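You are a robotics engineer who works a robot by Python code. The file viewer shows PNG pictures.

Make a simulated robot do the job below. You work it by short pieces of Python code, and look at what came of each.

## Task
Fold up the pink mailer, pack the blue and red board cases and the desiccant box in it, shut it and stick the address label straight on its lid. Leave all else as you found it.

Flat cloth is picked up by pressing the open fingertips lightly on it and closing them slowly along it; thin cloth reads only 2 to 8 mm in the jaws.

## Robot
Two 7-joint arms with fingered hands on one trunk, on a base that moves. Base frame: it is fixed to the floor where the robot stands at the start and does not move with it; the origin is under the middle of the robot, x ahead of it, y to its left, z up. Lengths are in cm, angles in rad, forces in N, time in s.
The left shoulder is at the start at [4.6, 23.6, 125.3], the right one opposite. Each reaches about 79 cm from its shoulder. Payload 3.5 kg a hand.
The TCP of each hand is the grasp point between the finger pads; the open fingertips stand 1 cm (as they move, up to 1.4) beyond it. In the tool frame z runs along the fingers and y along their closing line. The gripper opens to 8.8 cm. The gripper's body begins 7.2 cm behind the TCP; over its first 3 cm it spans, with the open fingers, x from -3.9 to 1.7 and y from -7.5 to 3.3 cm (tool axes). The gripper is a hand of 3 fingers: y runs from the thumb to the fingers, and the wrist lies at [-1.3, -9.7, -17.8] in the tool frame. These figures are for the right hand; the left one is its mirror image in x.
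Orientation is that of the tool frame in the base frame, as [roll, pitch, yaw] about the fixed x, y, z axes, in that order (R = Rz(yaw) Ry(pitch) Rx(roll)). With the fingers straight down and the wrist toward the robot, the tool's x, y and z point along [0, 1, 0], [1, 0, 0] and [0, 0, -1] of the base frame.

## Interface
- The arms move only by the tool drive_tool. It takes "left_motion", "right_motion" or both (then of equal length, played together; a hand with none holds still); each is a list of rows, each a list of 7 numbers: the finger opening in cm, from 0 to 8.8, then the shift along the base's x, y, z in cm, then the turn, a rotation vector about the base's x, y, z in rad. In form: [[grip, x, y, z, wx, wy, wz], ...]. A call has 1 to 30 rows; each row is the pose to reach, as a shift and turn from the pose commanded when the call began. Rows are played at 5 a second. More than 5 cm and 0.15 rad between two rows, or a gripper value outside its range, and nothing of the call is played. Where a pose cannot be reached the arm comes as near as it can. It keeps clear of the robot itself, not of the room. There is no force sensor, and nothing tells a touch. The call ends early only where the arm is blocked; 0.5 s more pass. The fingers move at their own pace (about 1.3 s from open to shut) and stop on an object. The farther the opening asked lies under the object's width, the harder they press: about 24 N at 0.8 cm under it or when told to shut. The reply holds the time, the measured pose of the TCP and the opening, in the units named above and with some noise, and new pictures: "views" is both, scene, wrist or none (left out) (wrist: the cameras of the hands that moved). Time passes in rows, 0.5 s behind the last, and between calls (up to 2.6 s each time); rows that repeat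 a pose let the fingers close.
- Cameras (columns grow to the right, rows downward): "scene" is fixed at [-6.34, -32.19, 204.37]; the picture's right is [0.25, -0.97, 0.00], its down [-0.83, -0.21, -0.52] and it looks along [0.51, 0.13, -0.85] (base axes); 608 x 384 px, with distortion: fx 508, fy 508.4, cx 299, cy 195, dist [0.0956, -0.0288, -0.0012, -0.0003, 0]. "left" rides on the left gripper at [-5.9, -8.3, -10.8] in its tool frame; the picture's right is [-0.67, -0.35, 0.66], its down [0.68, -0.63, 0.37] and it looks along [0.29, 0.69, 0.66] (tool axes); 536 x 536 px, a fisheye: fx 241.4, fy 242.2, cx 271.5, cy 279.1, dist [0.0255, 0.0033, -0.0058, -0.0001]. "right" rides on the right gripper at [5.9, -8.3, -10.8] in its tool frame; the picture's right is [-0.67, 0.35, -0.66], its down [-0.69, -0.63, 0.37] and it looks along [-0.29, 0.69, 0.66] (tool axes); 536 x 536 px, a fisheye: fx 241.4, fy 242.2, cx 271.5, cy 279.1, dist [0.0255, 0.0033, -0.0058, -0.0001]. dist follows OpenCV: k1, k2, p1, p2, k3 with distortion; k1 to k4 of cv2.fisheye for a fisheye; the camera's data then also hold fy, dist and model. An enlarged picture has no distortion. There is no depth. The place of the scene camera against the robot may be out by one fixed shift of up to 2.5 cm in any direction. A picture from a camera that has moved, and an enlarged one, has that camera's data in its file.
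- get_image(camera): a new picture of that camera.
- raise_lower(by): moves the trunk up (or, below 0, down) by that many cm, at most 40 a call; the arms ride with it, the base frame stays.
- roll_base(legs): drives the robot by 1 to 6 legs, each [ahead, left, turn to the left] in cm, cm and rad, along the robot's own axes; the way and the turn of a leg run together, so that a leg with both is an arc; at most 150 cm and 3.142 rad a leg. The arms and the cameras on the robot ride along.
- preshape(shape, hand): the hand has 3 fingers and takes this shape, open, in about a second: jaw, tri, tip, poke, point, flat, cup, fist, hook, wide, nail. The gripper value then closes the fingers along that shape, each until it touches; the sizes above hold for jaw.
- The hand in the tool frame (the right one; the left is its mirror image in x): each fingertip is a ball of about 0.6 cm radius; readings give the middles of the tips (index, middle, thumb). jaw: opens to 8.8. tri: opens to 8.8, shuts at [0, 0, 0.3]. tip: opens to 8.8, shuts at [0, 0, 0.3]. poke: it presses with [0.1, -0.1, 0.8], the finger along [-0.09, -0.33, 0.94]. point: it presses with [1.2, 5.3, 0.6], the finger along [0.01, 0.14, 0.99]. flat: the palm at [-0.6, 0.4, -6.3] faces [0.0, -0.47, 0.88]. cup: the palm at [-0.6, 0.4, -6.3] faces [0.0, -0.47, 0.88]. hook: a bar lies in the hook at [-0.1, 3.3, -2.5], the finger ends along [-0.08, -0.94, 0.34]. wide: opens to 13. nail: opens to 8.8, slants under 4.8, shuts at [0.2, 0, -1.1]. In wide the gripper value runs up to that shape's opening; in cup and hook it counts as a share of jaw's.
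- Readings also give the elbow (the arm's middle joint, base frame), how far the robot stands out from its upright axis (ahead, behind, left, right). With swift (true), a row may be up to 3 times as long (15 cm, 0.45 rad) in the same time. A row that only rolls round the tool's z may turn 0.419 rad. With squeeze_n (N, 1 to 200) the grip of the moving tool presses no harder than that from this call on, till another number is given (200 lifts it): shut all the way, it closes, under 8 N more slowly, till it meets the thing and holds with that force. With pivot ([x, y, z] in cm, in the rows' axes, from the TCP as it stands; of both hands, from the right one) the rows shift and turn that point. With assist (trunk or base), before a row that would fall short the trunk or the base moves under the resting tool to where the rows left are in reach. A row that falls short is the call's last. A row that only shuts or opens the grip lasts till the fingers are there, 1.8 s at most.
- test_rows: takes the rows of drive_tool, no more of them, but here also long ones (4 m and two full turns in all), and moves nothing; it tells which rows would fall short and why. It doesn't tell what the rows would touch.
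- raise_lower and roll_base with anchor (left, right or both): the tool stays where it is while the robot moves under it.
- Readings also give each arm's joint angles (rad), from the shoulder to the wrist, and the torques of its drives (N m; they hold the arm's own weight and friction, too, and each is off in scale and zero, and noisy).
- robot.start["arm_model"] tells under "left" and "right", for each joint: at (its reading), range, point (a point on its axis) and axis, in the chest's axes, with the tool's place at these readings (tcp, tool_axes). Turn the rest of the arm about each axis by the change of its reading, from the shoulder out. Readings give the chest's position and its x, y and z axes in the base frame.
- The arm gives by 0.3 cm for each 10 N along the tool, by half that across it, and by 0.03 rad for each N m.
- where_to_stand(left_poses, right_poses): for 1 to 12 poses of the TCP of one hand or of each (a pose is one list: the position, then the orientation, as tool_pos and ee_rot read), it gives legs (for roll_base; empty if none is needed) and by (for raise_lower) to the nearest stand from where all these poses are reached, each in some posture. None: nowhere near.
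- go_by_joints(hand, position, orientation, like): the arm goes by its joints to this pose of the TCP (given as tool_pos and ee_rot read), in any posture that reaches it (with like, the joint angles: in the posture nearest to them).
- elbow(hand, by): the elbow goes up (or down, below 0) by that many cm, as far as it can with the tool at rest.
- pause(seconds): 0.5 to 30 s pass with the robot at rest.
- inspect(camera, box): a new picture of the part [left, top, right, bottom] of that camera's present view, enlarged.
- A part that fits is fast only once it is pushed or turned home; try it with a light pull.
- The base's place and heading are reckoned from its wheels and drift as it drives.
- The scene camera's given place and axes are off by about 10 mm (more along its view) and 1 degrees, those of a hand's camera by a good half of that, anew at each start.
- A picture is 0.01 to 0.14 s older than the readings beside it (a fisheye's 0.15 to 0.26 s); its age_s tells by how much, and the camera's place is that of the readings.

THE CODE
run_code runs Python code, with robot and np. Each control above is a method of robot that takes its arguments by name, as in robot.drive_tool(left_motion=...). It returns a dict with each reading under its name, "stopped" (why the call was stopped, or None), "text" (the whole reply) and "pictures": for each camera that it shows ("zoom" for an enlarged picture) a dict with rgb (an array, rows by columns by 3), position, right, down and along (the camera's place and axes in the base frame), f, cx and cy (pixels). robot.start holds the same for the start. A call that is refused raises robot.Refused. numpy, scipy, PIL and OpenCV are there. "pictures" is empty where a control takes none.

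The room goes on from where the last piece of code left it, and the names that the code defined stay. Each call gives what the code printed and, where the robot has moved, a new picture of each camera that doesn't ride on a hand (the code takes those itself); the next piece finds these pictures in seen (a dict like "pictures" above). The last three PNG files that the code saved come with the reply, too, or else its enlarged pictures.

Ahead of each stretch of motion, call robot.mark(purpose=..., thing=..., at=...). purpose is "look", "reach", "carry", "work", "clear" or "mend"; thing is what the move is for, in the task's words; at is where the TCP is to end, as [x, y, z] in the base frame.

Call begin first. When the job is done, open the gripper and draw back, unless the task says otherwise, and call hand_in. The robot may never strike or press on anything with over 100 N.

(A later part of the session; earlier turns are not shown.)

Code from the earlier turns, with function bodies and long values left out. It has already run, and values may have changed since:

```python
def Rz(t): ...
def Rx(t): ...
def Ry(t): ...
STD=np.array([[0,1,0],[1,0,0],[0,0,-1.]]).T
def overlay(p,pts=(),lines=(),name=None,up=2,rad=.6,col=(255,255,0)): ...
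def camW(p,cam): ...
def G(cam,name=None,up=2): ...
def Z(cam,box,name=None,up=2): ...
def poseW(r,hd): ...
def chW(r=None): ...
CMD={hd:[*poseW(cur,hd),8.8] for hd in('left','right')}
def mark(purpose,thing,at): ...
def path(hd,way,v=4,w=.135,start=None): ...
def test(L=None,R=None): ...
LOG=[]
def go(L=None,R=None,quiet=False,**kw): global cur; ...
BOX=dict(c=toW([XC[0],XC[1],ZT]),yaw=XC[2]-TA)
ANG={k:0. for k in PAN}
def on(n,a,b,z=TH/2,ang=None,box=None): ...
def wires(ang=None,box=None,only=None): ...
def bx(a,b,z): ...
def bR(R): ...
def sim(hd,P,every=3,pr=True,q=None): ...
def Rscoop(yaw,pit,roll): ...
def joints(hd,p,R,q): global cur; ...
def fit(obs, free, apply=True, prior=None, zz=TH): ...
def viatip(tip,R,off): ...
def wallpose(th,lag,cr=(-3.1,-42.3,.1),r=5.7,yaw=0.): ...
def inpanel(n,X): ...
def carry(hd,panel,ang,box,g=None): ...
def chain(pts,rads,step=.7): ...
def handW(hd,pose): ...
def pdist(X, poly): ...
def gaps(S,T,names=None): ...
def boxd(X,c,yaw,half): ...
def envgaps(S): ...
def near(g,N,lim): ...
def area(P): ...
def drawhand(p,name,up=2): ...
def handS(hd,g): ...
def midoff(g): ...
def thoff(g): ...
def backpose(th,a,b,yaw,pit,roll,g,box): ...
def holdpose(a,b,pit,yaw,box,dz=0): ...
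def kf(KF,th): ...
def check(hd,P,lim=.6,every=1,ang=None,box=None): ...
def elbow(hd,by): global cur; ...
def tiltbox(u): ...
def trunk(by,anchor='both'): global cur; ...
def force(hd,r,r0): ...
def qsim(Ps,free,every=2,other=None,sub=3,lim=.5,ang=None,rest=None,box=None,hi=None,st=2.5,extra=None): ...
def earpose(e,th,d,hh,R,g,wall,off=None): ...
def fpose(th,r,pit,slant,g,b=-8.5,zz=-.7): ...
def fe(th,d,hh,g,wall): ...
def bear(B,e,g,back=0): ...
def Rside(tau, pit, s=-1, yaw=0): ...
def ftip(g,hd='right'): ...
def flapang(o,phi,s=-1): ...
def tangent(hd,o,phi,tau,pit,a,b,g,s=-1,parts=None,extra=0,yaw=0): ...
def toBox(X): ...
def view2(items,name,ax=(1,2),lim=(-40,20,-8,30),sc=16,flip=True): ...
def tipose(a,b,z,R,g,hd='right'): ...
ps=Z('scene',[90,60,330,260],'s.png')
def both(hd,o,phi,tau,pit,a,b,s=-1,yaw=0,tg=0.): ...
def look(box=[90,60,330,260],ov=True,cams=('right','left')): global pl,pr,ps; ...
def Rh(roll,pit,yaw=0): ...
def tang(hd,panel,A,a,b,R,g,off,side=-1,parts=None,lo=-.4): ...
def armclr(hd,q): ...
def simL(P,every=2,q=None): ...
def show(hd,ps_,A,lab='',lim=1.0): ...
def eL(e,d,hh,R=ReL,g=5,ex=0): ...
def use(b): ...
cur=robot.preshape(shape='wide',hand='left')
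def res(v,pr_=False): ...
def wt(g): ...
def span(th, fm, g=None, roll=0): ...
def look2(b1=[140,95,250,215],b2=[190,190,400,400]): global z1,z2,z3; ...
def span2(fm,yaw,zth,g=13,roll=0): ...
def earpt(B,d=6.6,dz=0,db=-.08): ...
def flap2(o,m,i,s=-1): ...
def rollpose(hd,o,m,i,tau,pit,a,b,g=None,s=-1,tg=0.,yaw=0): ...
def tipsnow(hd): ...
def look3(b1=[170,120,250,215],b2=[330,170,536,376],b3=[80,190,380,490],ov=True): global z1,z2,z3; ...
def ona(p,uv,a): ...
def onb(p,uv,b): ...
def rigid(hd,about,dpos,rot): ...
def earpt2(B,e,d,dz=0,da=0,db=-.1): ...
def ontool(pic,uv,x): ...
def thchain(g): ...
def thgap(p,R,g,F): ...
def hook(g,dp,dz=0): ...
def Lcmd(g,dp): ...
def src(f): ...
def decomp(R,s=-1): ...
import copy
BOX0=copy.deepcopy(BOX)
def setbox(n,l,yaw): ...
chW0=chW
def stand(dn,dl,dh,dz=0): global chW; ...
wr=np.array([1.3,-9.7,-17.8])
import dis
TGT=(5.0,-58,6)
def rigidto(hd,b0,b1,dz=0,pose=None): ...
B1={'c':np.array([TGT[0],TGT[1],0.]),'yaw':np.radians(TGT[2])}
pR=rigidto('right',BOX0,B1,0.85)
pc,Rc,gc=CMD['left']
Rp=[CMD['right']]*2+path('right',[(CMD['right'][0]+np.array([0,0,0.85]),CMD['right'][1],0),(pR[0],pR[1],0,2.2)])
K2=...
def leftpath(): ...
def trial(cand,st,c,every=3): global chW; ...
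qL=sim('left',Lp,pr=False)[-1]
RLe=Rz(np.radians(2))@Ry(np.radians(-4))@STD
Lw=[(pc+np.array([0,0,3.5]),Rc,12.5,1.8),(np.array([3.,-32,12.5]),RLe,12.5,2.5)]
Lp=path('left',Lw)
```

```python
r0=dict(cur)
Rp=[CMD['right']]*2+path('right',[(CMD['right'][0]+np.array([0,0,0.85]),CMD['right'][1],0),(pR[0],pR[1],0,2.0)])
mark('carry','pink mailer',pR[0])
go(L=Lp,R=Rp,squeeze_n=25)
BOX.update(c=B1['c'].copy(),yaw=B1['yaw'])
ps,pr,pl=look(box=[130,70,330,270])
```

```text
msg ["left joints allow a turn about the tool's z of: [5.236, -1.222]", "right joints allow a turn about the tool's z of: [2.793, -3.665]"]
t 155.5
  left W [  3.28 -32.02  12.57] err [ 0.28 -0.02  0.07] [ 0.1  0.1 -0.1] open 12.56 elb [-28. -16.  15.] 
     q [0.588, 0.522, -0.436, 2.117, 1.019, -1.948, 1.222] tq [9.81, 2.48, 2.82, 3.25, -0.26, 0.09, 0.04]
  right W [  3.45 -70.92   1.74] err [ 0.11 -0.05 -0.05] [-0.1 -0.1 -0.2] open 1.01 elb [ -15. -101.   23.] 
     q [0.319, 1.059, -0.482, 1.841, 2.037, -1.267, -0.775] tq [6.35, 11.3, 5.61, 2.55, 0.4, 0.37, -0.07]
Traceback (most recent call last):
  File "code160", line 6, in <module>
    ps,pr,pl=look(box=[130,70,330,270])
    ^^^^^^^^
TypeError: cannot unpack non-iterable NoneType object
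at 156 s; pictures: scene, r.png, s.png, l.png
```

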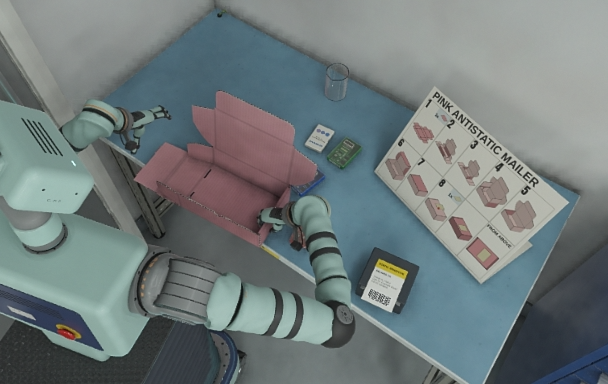

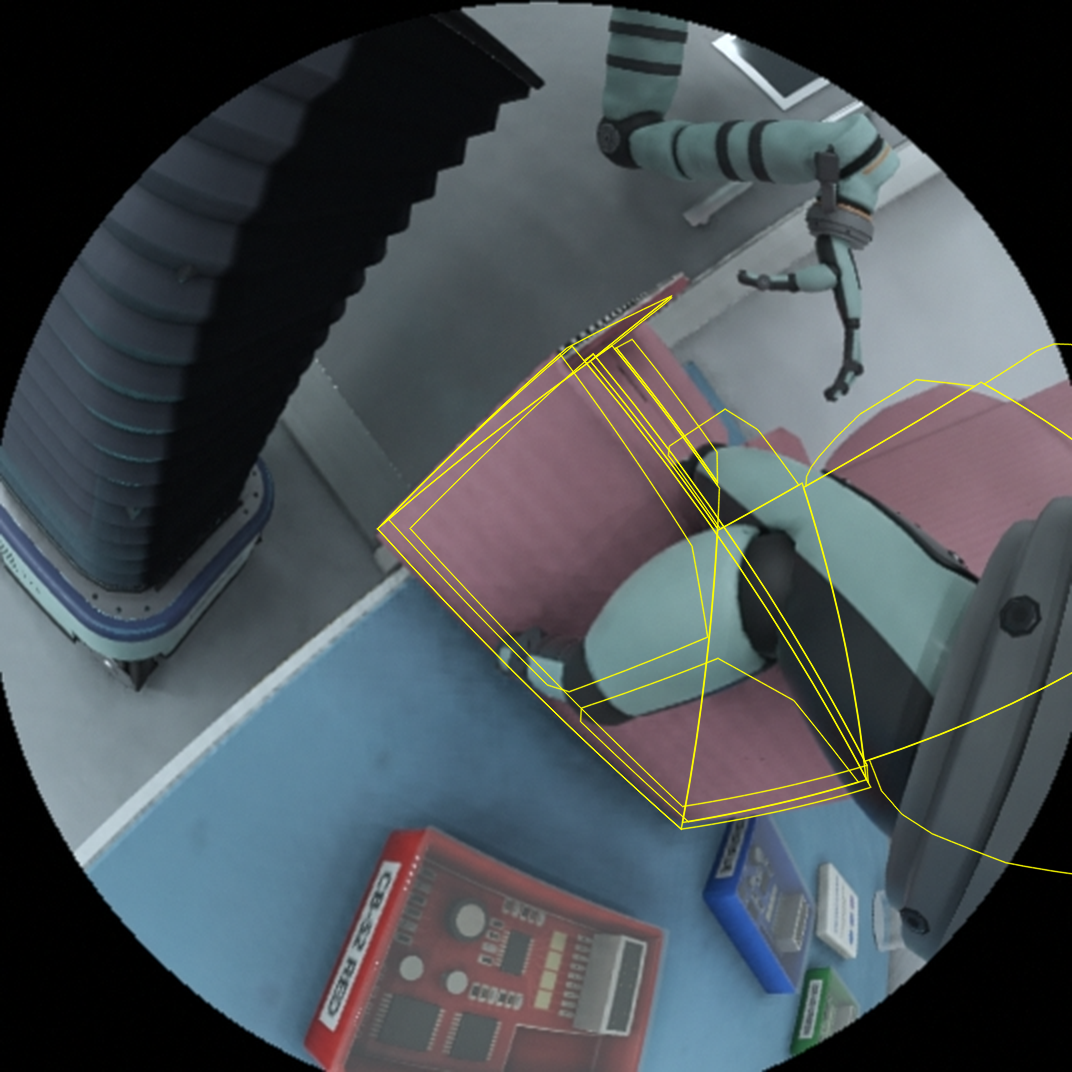

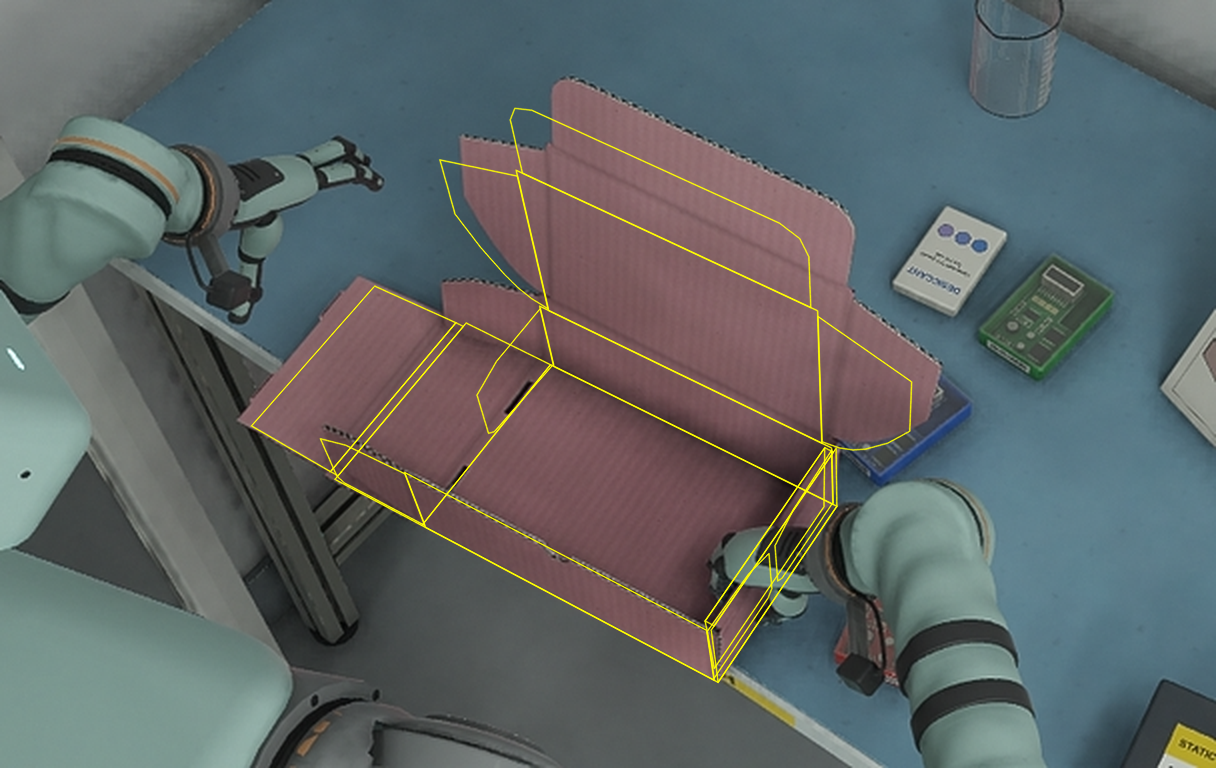

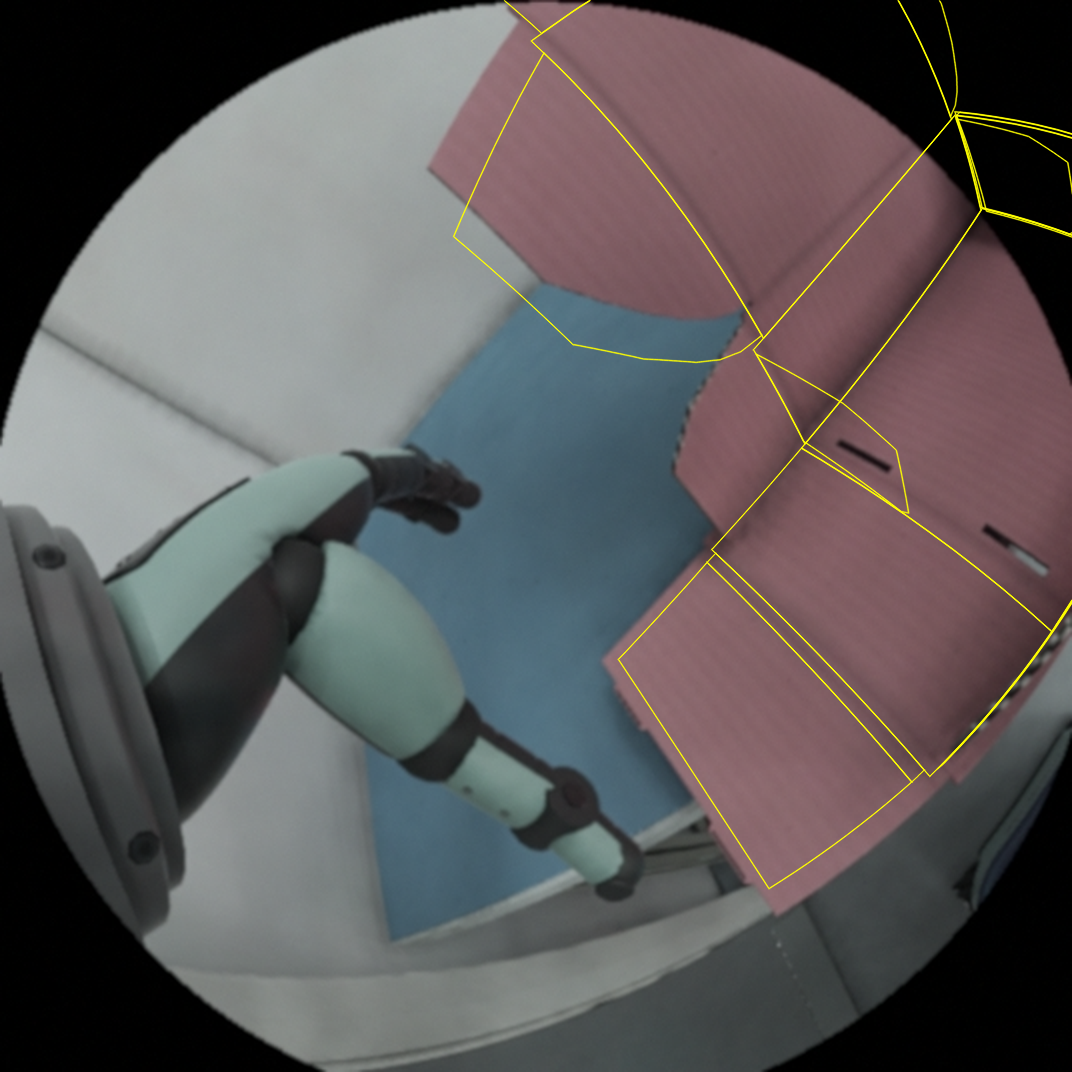

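```python
z1=Z('scene',[120,80,330,260],'s.png'); pr=G('right'); pl=G('left')
obs=[(ps,(359,277),'iL',7.52,28.72,0.2),(ps,(238,421),'iL',-7.52,28.72,0.2),(ps,(717,681),'base',-8.17,-12.65,0.0),(ps,(461,137),'wL',28.55,18.33,0.1),(ps,(940,362),'wR',28.55,-18.33,0.1),
(ps,(443,283),'eBL',14.05,20.05,0.1),(ps,(325,428),'eFL',-14.05,20.05,0.1),(ps,(531,383),'base',5.95,11.95,0.2),(ps,(507,413),'base',2.65,11.95,0.2),
(pr,(376,530),'base',-8.17,-12.65,0.0),(pr,(679,829),'base',8.17,-12.65,0.0),(pr,(558,349),'oR',-8.17,-20.4,0.0),
(pl,(603,661),'iL',7.52,28.72,0.2),(pl,(777,916),'iL',-7.52,28.72,0.2),(pl,(428,168),'wL',28.55,18.33,0.1),(pl,(674,471),'eBL',14.05,20.05,0.1),(pl,(838,442),'base',5.95,11.95,0.2),(pl,(1048,572),'base',-5.95,11.95,0.2)]
ANG['eBL']=12
fit(obs,['n','l','z','yaw','roll','pitch','B','F','eBL','oL','lid'])
print(BOX,{k:round(float(v),1) for k,v in ANG.items()})
overlay(ps,lines=wires(),name='s.png'); overlay(pl,lines=wires(),name='l.png'); overlay(pr,lines=wires(),name='r.png')
print(toBox(tipsnow('right')),cur['right_fingertips'])
```

```text
{'n': 4.6, 'l': -58.2, 'z': 1.0, 'yaw': 7.6, 'roll': 3.5, 'pitch': -0.0, 'B': 80.1, 'F': 99.1, 'eBL': 17.4, 'oL': -1.6, 'lid': 7.4}
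res [0.03 0.07 0.46 0.16 0.36 0.1  0.23 0.13 0.12 0.21 0.17 0.09 0.06 0.1  0.23 0.05 0.1  0.07]
{'c': array([  4.63, -58.24,   1.02]), 'yaw': np.float64(0.13209284191840875), 'pitch': np.float64(-0.00028967277621092517), 'roll': np.float64(0.06195171437586546)} {'base': 0.0, 'F': 99.1, 'B': 80.1, 'lid': 7.4, 'tuck': 0.0, 'eBL': 17.4, 'eFL': 0.0, 'wL': 0.0, 'oL': -1.6, 'mL': 0.0, 'iL': 0.0, 'eBR': 90.0, 'eFR': 90.0, 'wR': 0.0, 'oR': 90.0, 'mR': 88.0, 'iR': 92.0}
[[ -3.31 -11.27   0.68]
 [ -2.02 -11.06   0.68]
 [ -2.86 -12.7    0.58]] [[0.31, 1.08, 0.14], [-1.01, 1.23, 0.21], [-0.03, -0.45, 0.15]]
at 156 s; pictures: scene, s.png, l.png, r.png
```

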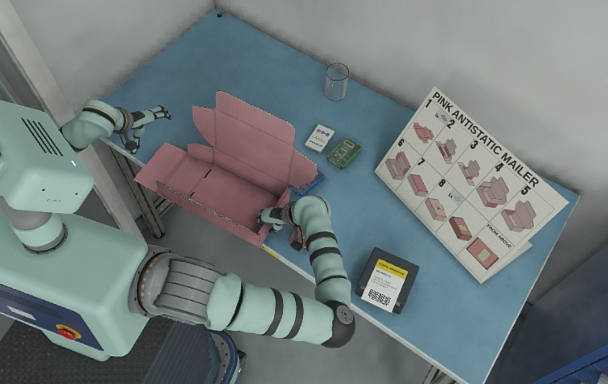

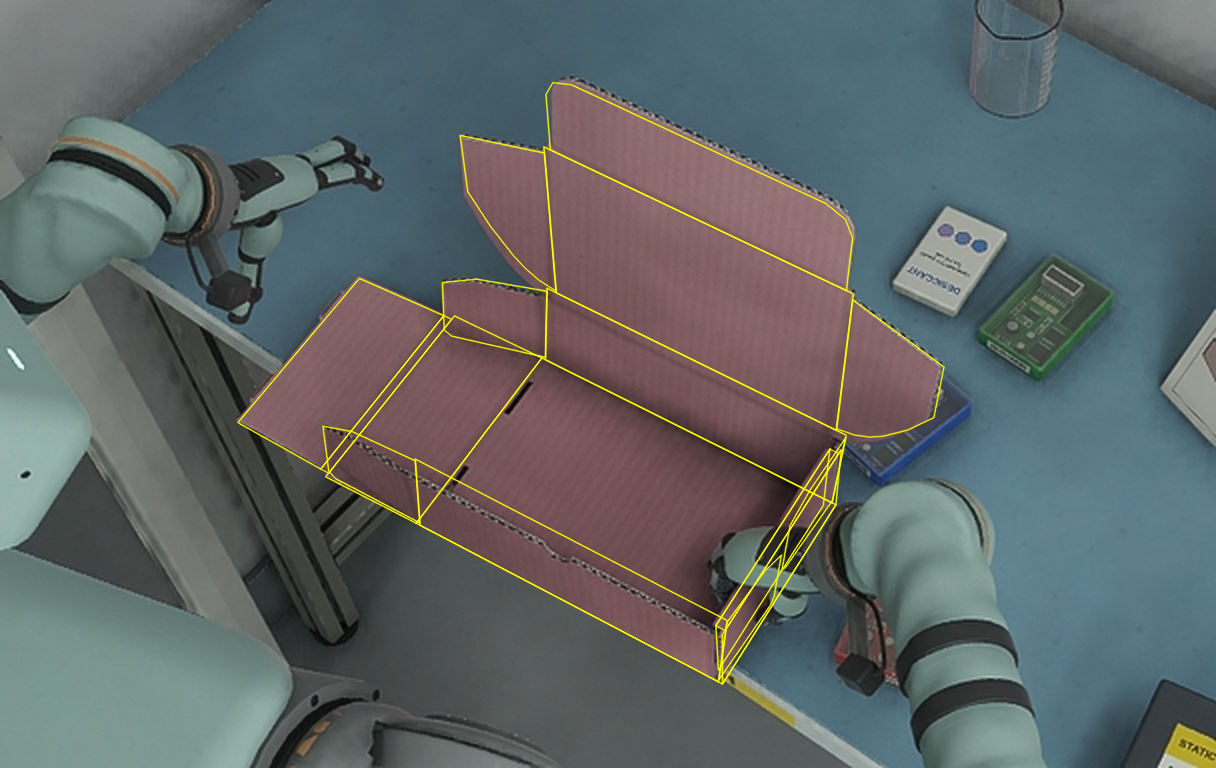

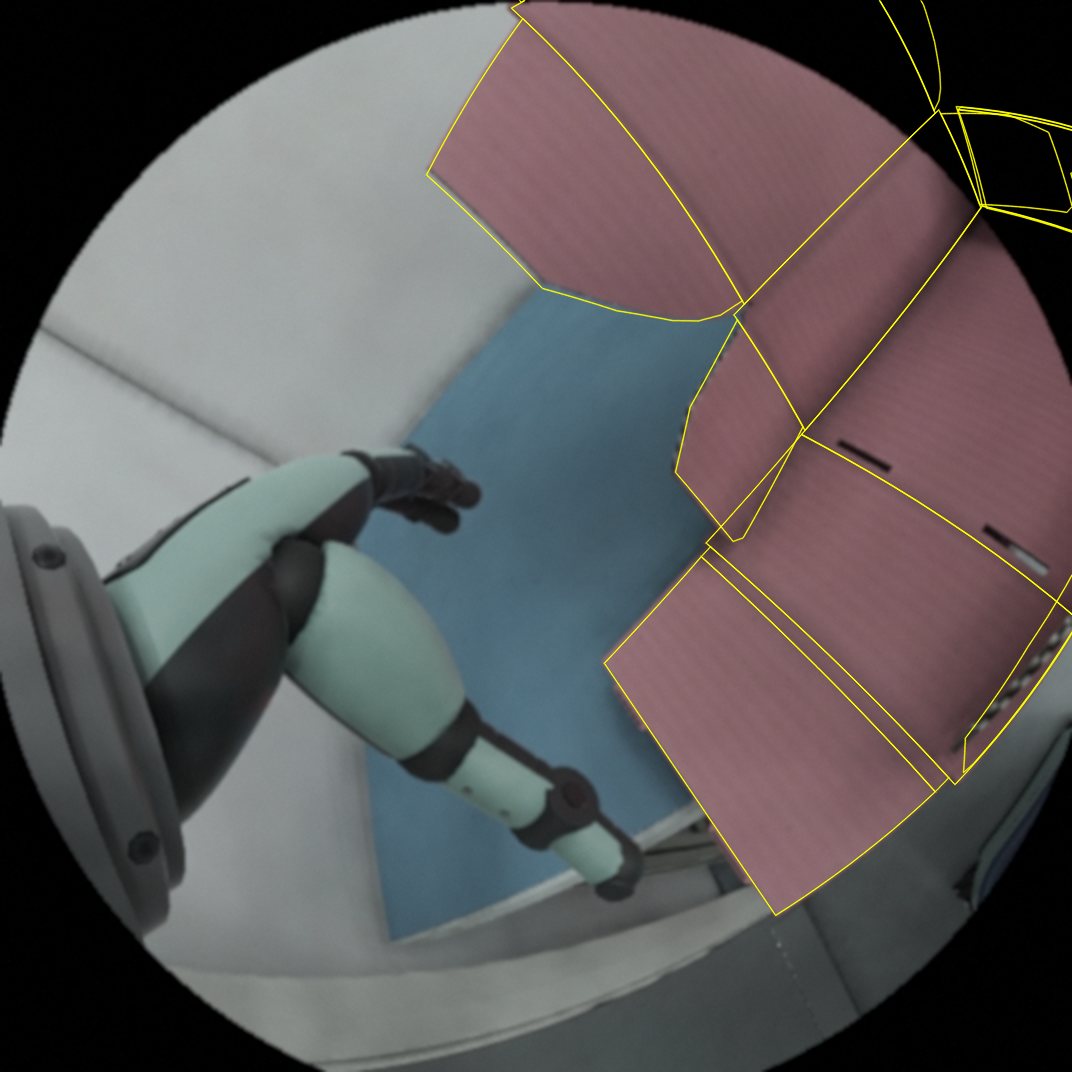

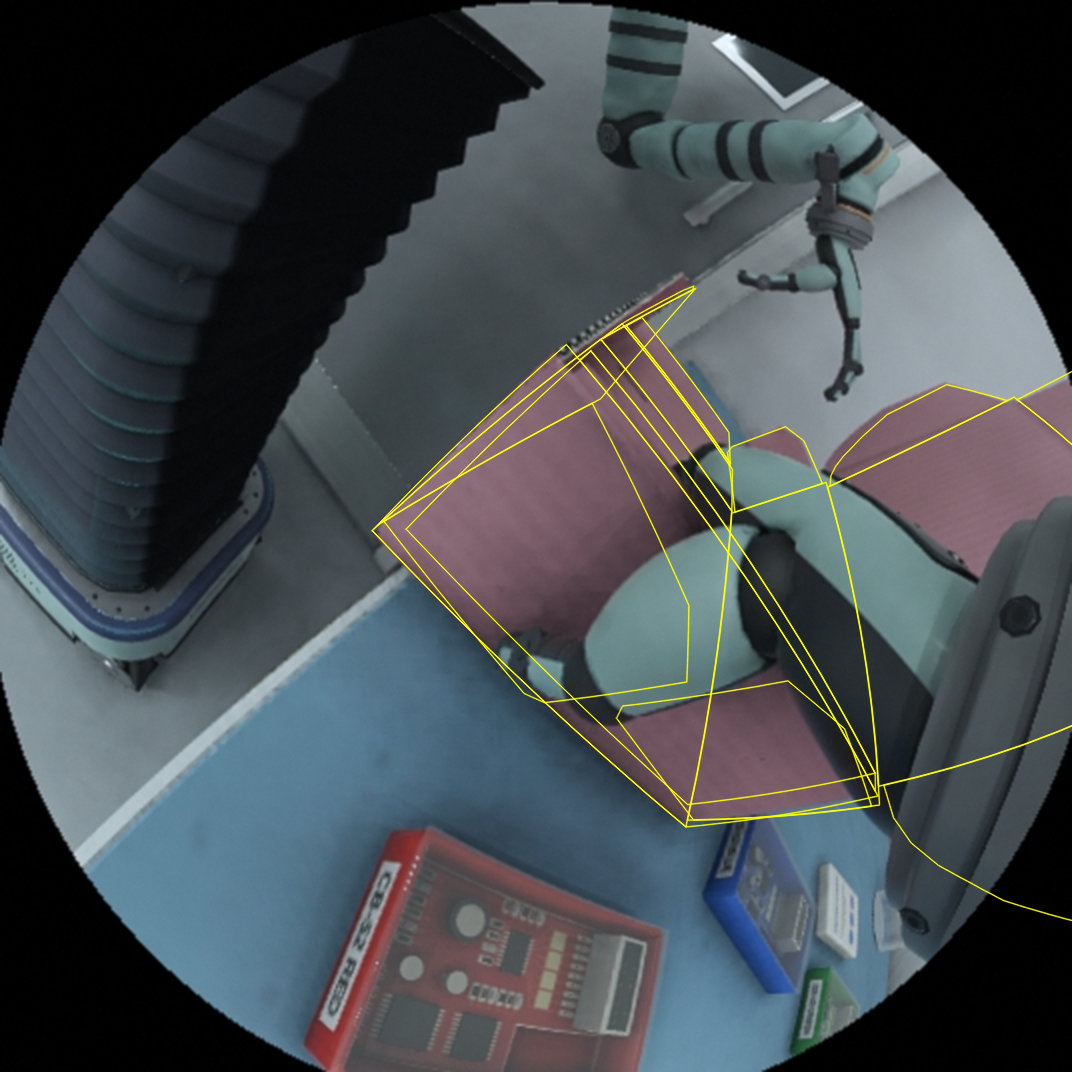

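```python
z1=Z('scene',[250,165,310,255],'s.png')
z3=Z('left',[330,60,536,266],'l.png')
z2=Z('right',[340,330,480,470],'r.png')
```

```text
at 156 s; pictures: s.png, l.png, r.png
```

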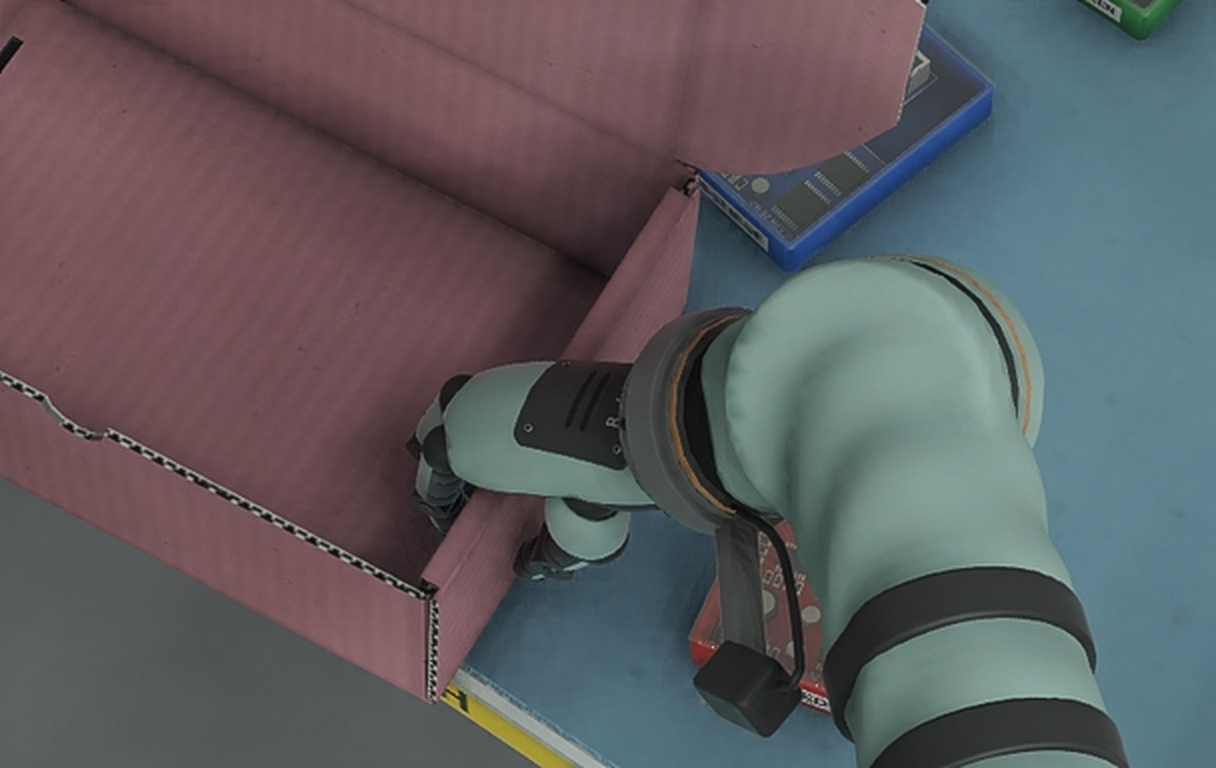

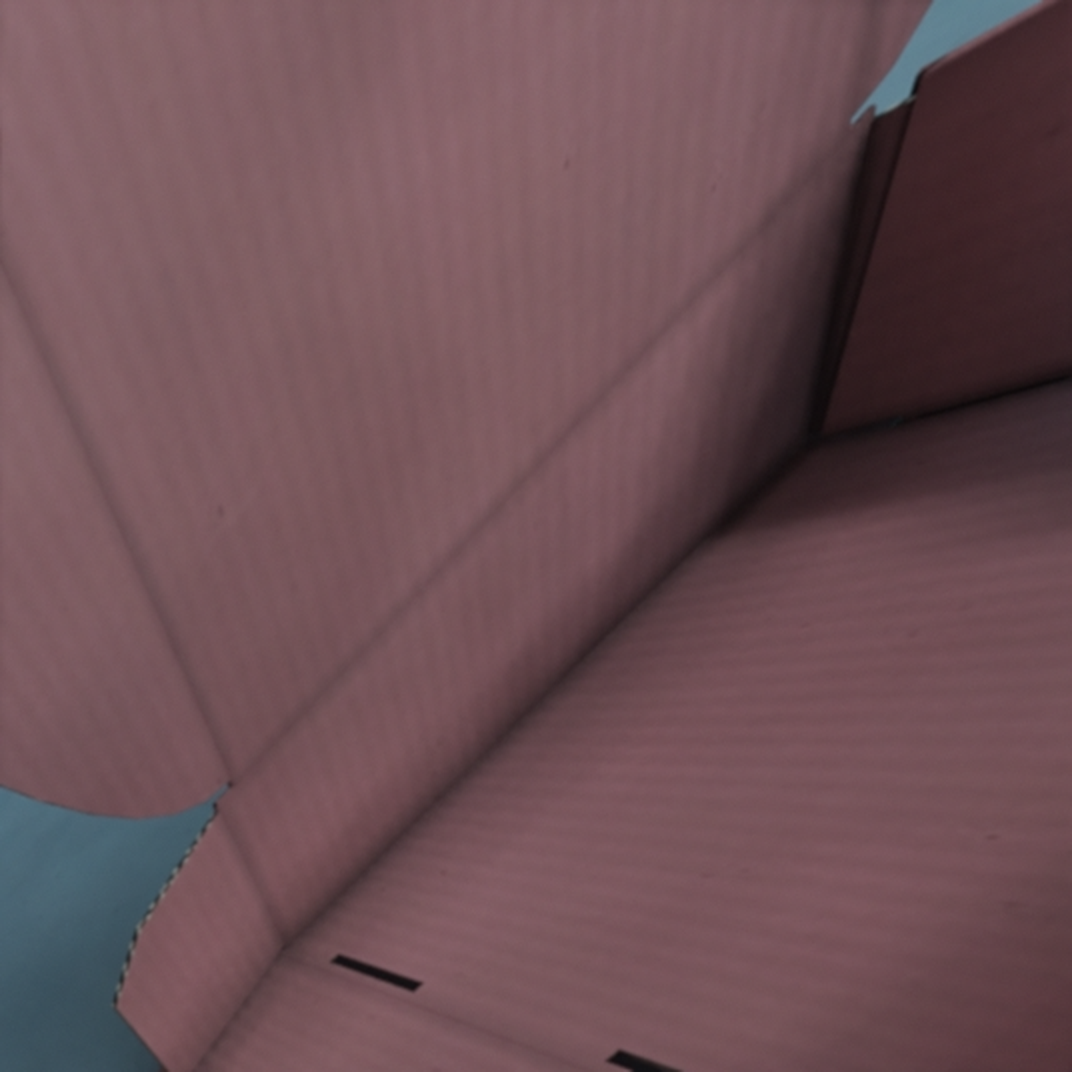

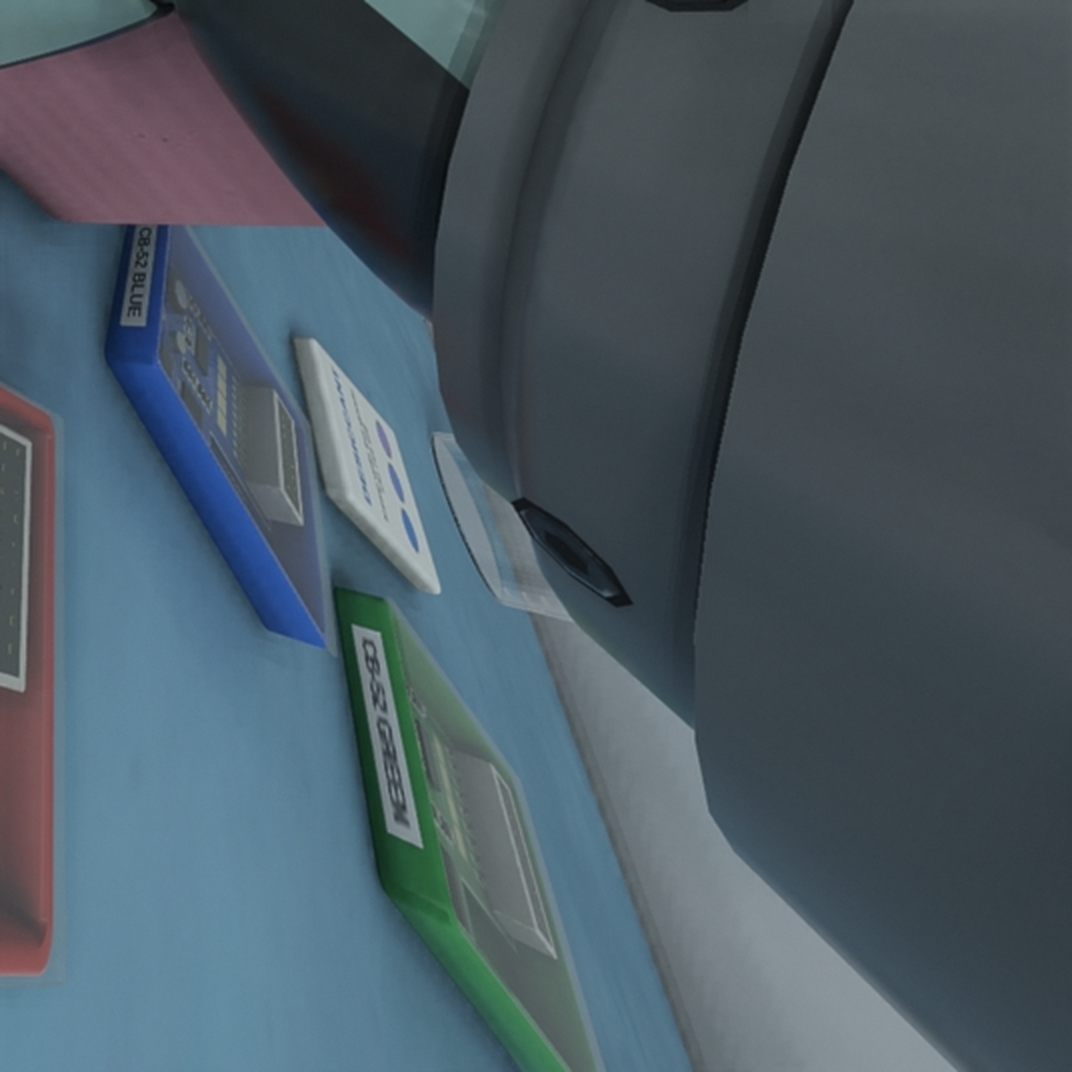

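```python
z3=Z('left',[470,85,536,151],'l.png')
z1=Z('scene',[283,168,303,184],'s.png')
z2=Z('right',[250,150,330,230],'r.png')
```

```text
at 156 s; pictures: l.png, s.png, r.png
```

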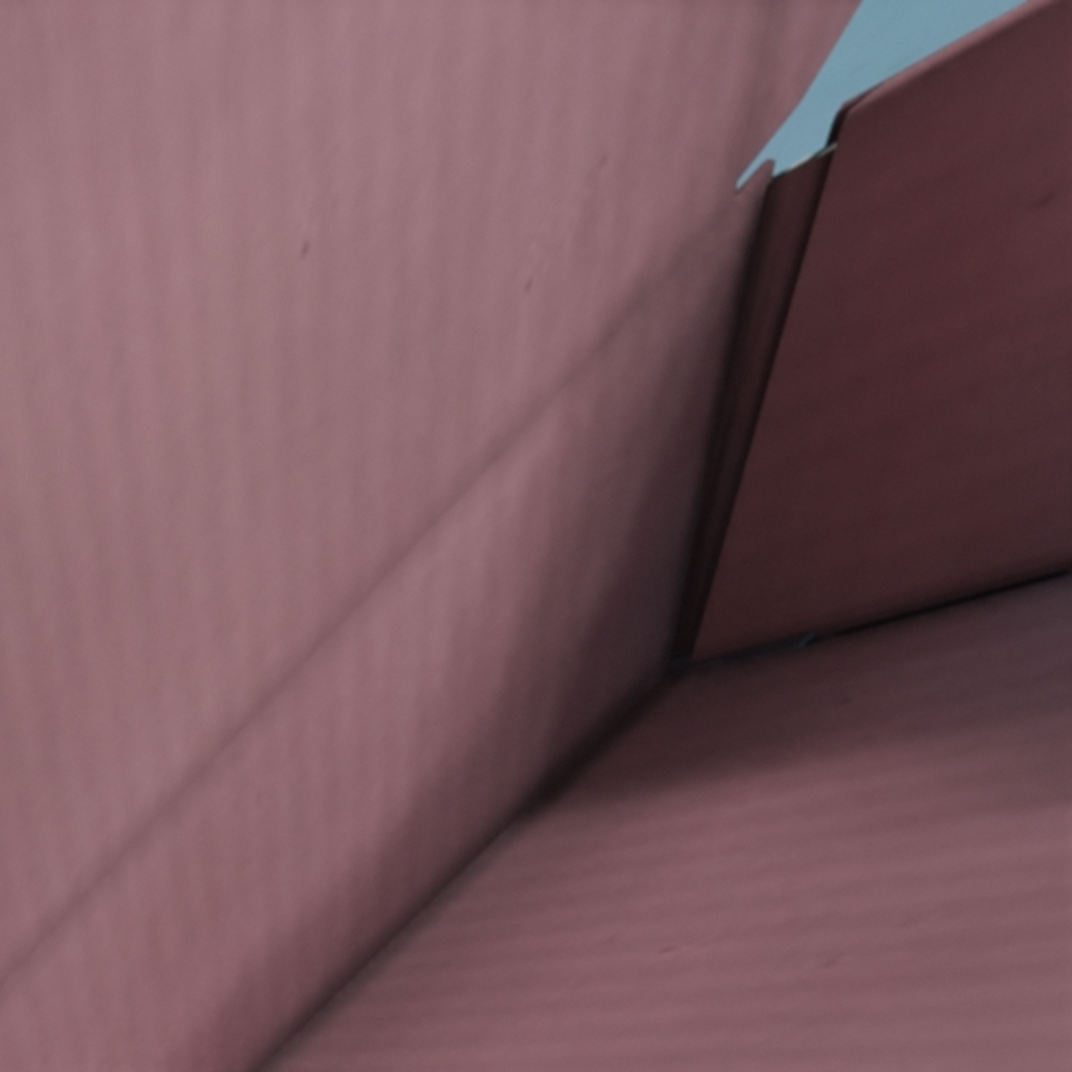

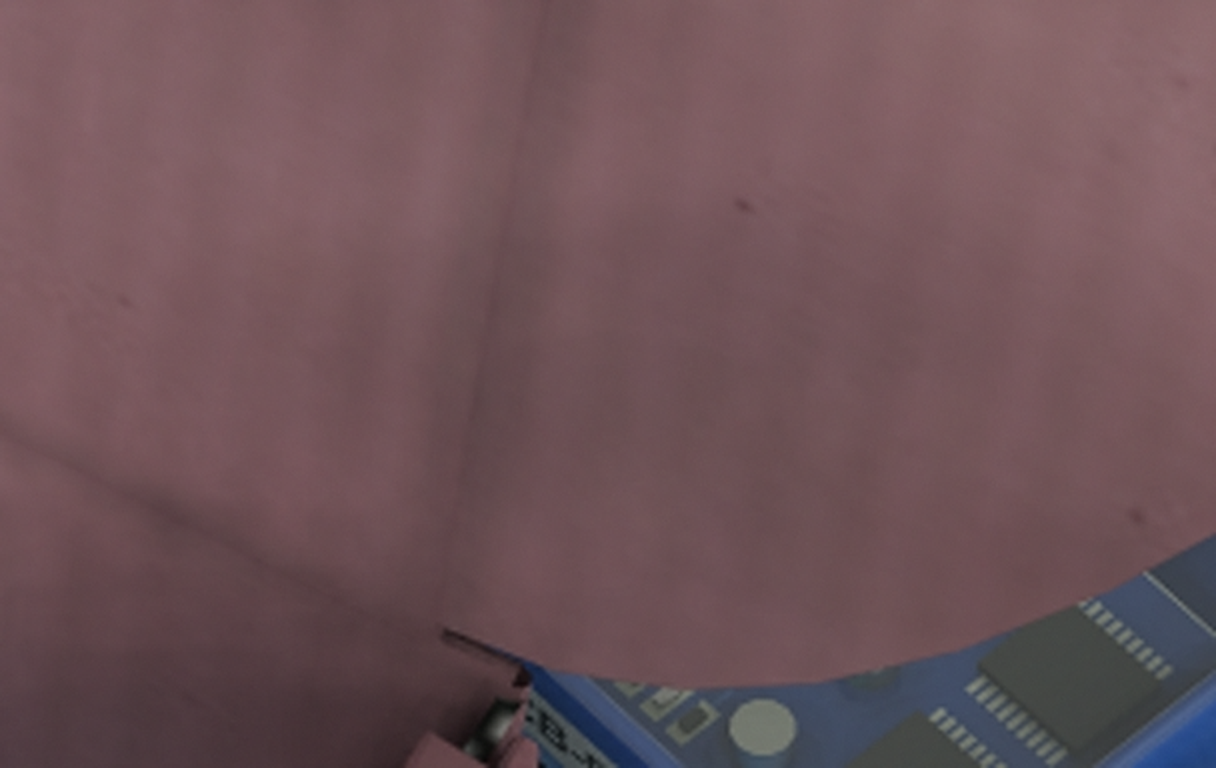

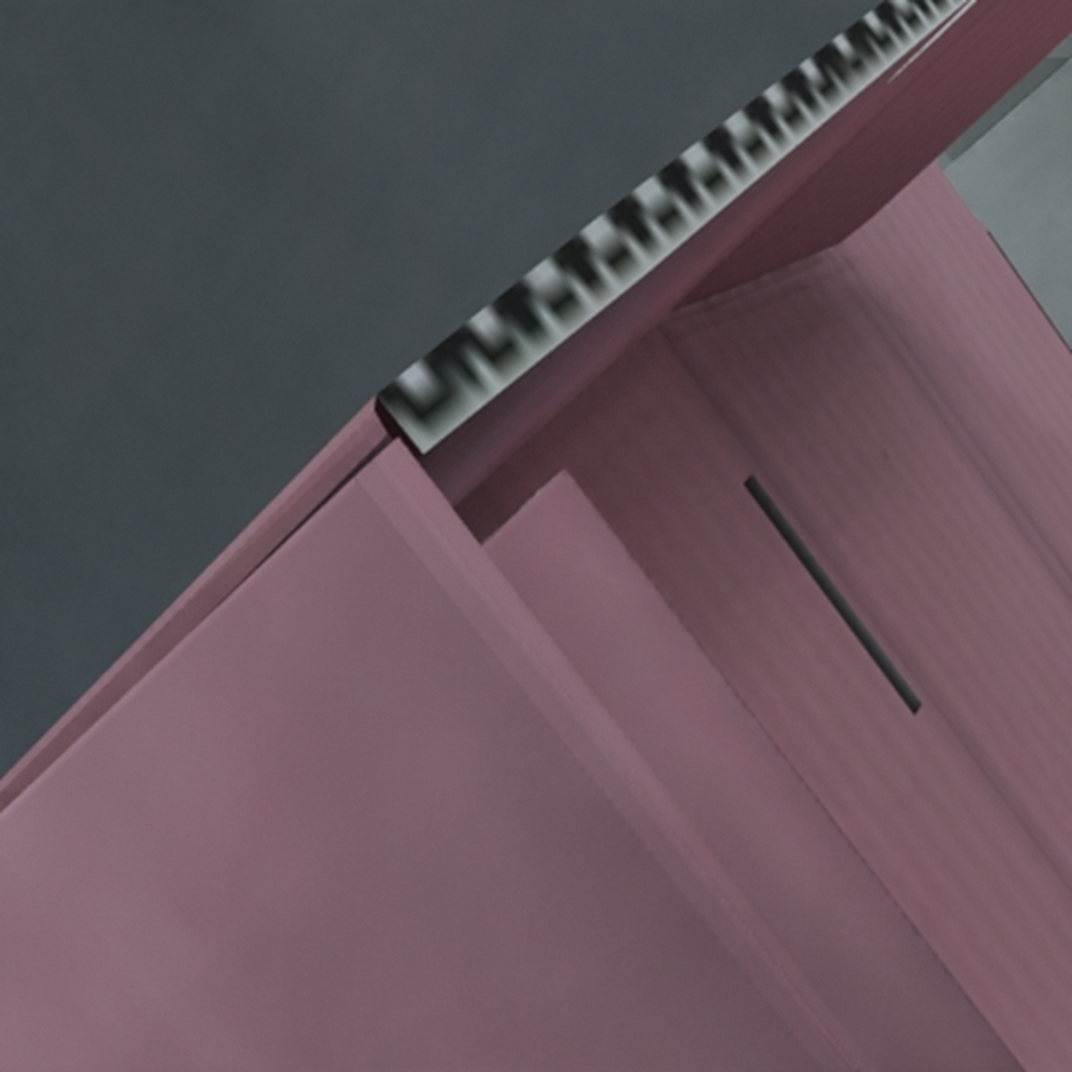

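```python
mark('reach','pink mailer: left ears',np.array([2.3,-49,12.5]))
r=robot.preshape(shape='jaw',hand='left'); print(r['stopped'])
pre_ps=Z('scene',[130,70,330,270]); pre_R=poseW(cur,'right')
r=robot.roll_base(legs=[[-5.3,-16.2,0]],anchor='right')
print(r['text'])
cur=r; LOG.append(r)
print(poseW(cur,'right')[0],poseW(cur,'left')[0],pre_R[0])
ps=Z('scene',[130,70,330,270],'s.png'); pr=G('right','r.png'); pl=G('left','l.png')
```

```text
None
time_s: 160.6
left_tool_pos: [60.93, 10.58, 92.59]
left_ee_rot: [3.073, 0.0, 1.227]
left_opening: 8.6
left_shape: jaw
left_fingertips: [[-0.51, 5.02, 0.23], [0.89, 5.0, 0.29], [-0.07, -5.08, 0.16]]
left_joint angles: [0.586, 0.524, -0.436, 2.119, 1.018, -1.948, 1.222]
left_joint torques: [10.58, 2.77, 3.19, 3.0, -0.25, 0.23, -0.08]
left_elbow: [37.7, 36.29, 95.12]
right_tool_pos: [53.8, -10.09, 81.72]
right_ee_rot: [3.04, 0.001, 2.944]
right_opening: 1.0
right_shape: jaw
right_fingertips: [[0.31, 1.08, 0.14], [-0.93, 1.19, 0.22], [-0.08, -0.44, 0.0]]
right_joint angles: [0.654, 0.689, -0.728, 1.717, 1.709, -1.251, -0.417]
right_joint torques: [9.6, 5.16, 5.44, 3.01, 0.41, 0.5, -0.2]
right_elbow: [29.45, -38.83, 98.46]
trunk travel left (down, up): [-25.5, 20.0]
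robot x, y, heading: [11.96, 3.06, -0.114]
stands out: [54.4, 25.4, 43.3, 47.1]
chest position: [12.25, 3.12, 117.75]
chest axes: [[0.9874, -0.1153, -0.1088], [0.116, 0.9933, -0.0002], [0.1081, -0.0124, 0.9941]]
[  3.58 -71.48   1.72] [  2.7  -49.63  12.59] [  3.45 -70.92   1.74]
at 161 s; pictures: scene, s.png, r.png, l.png
```

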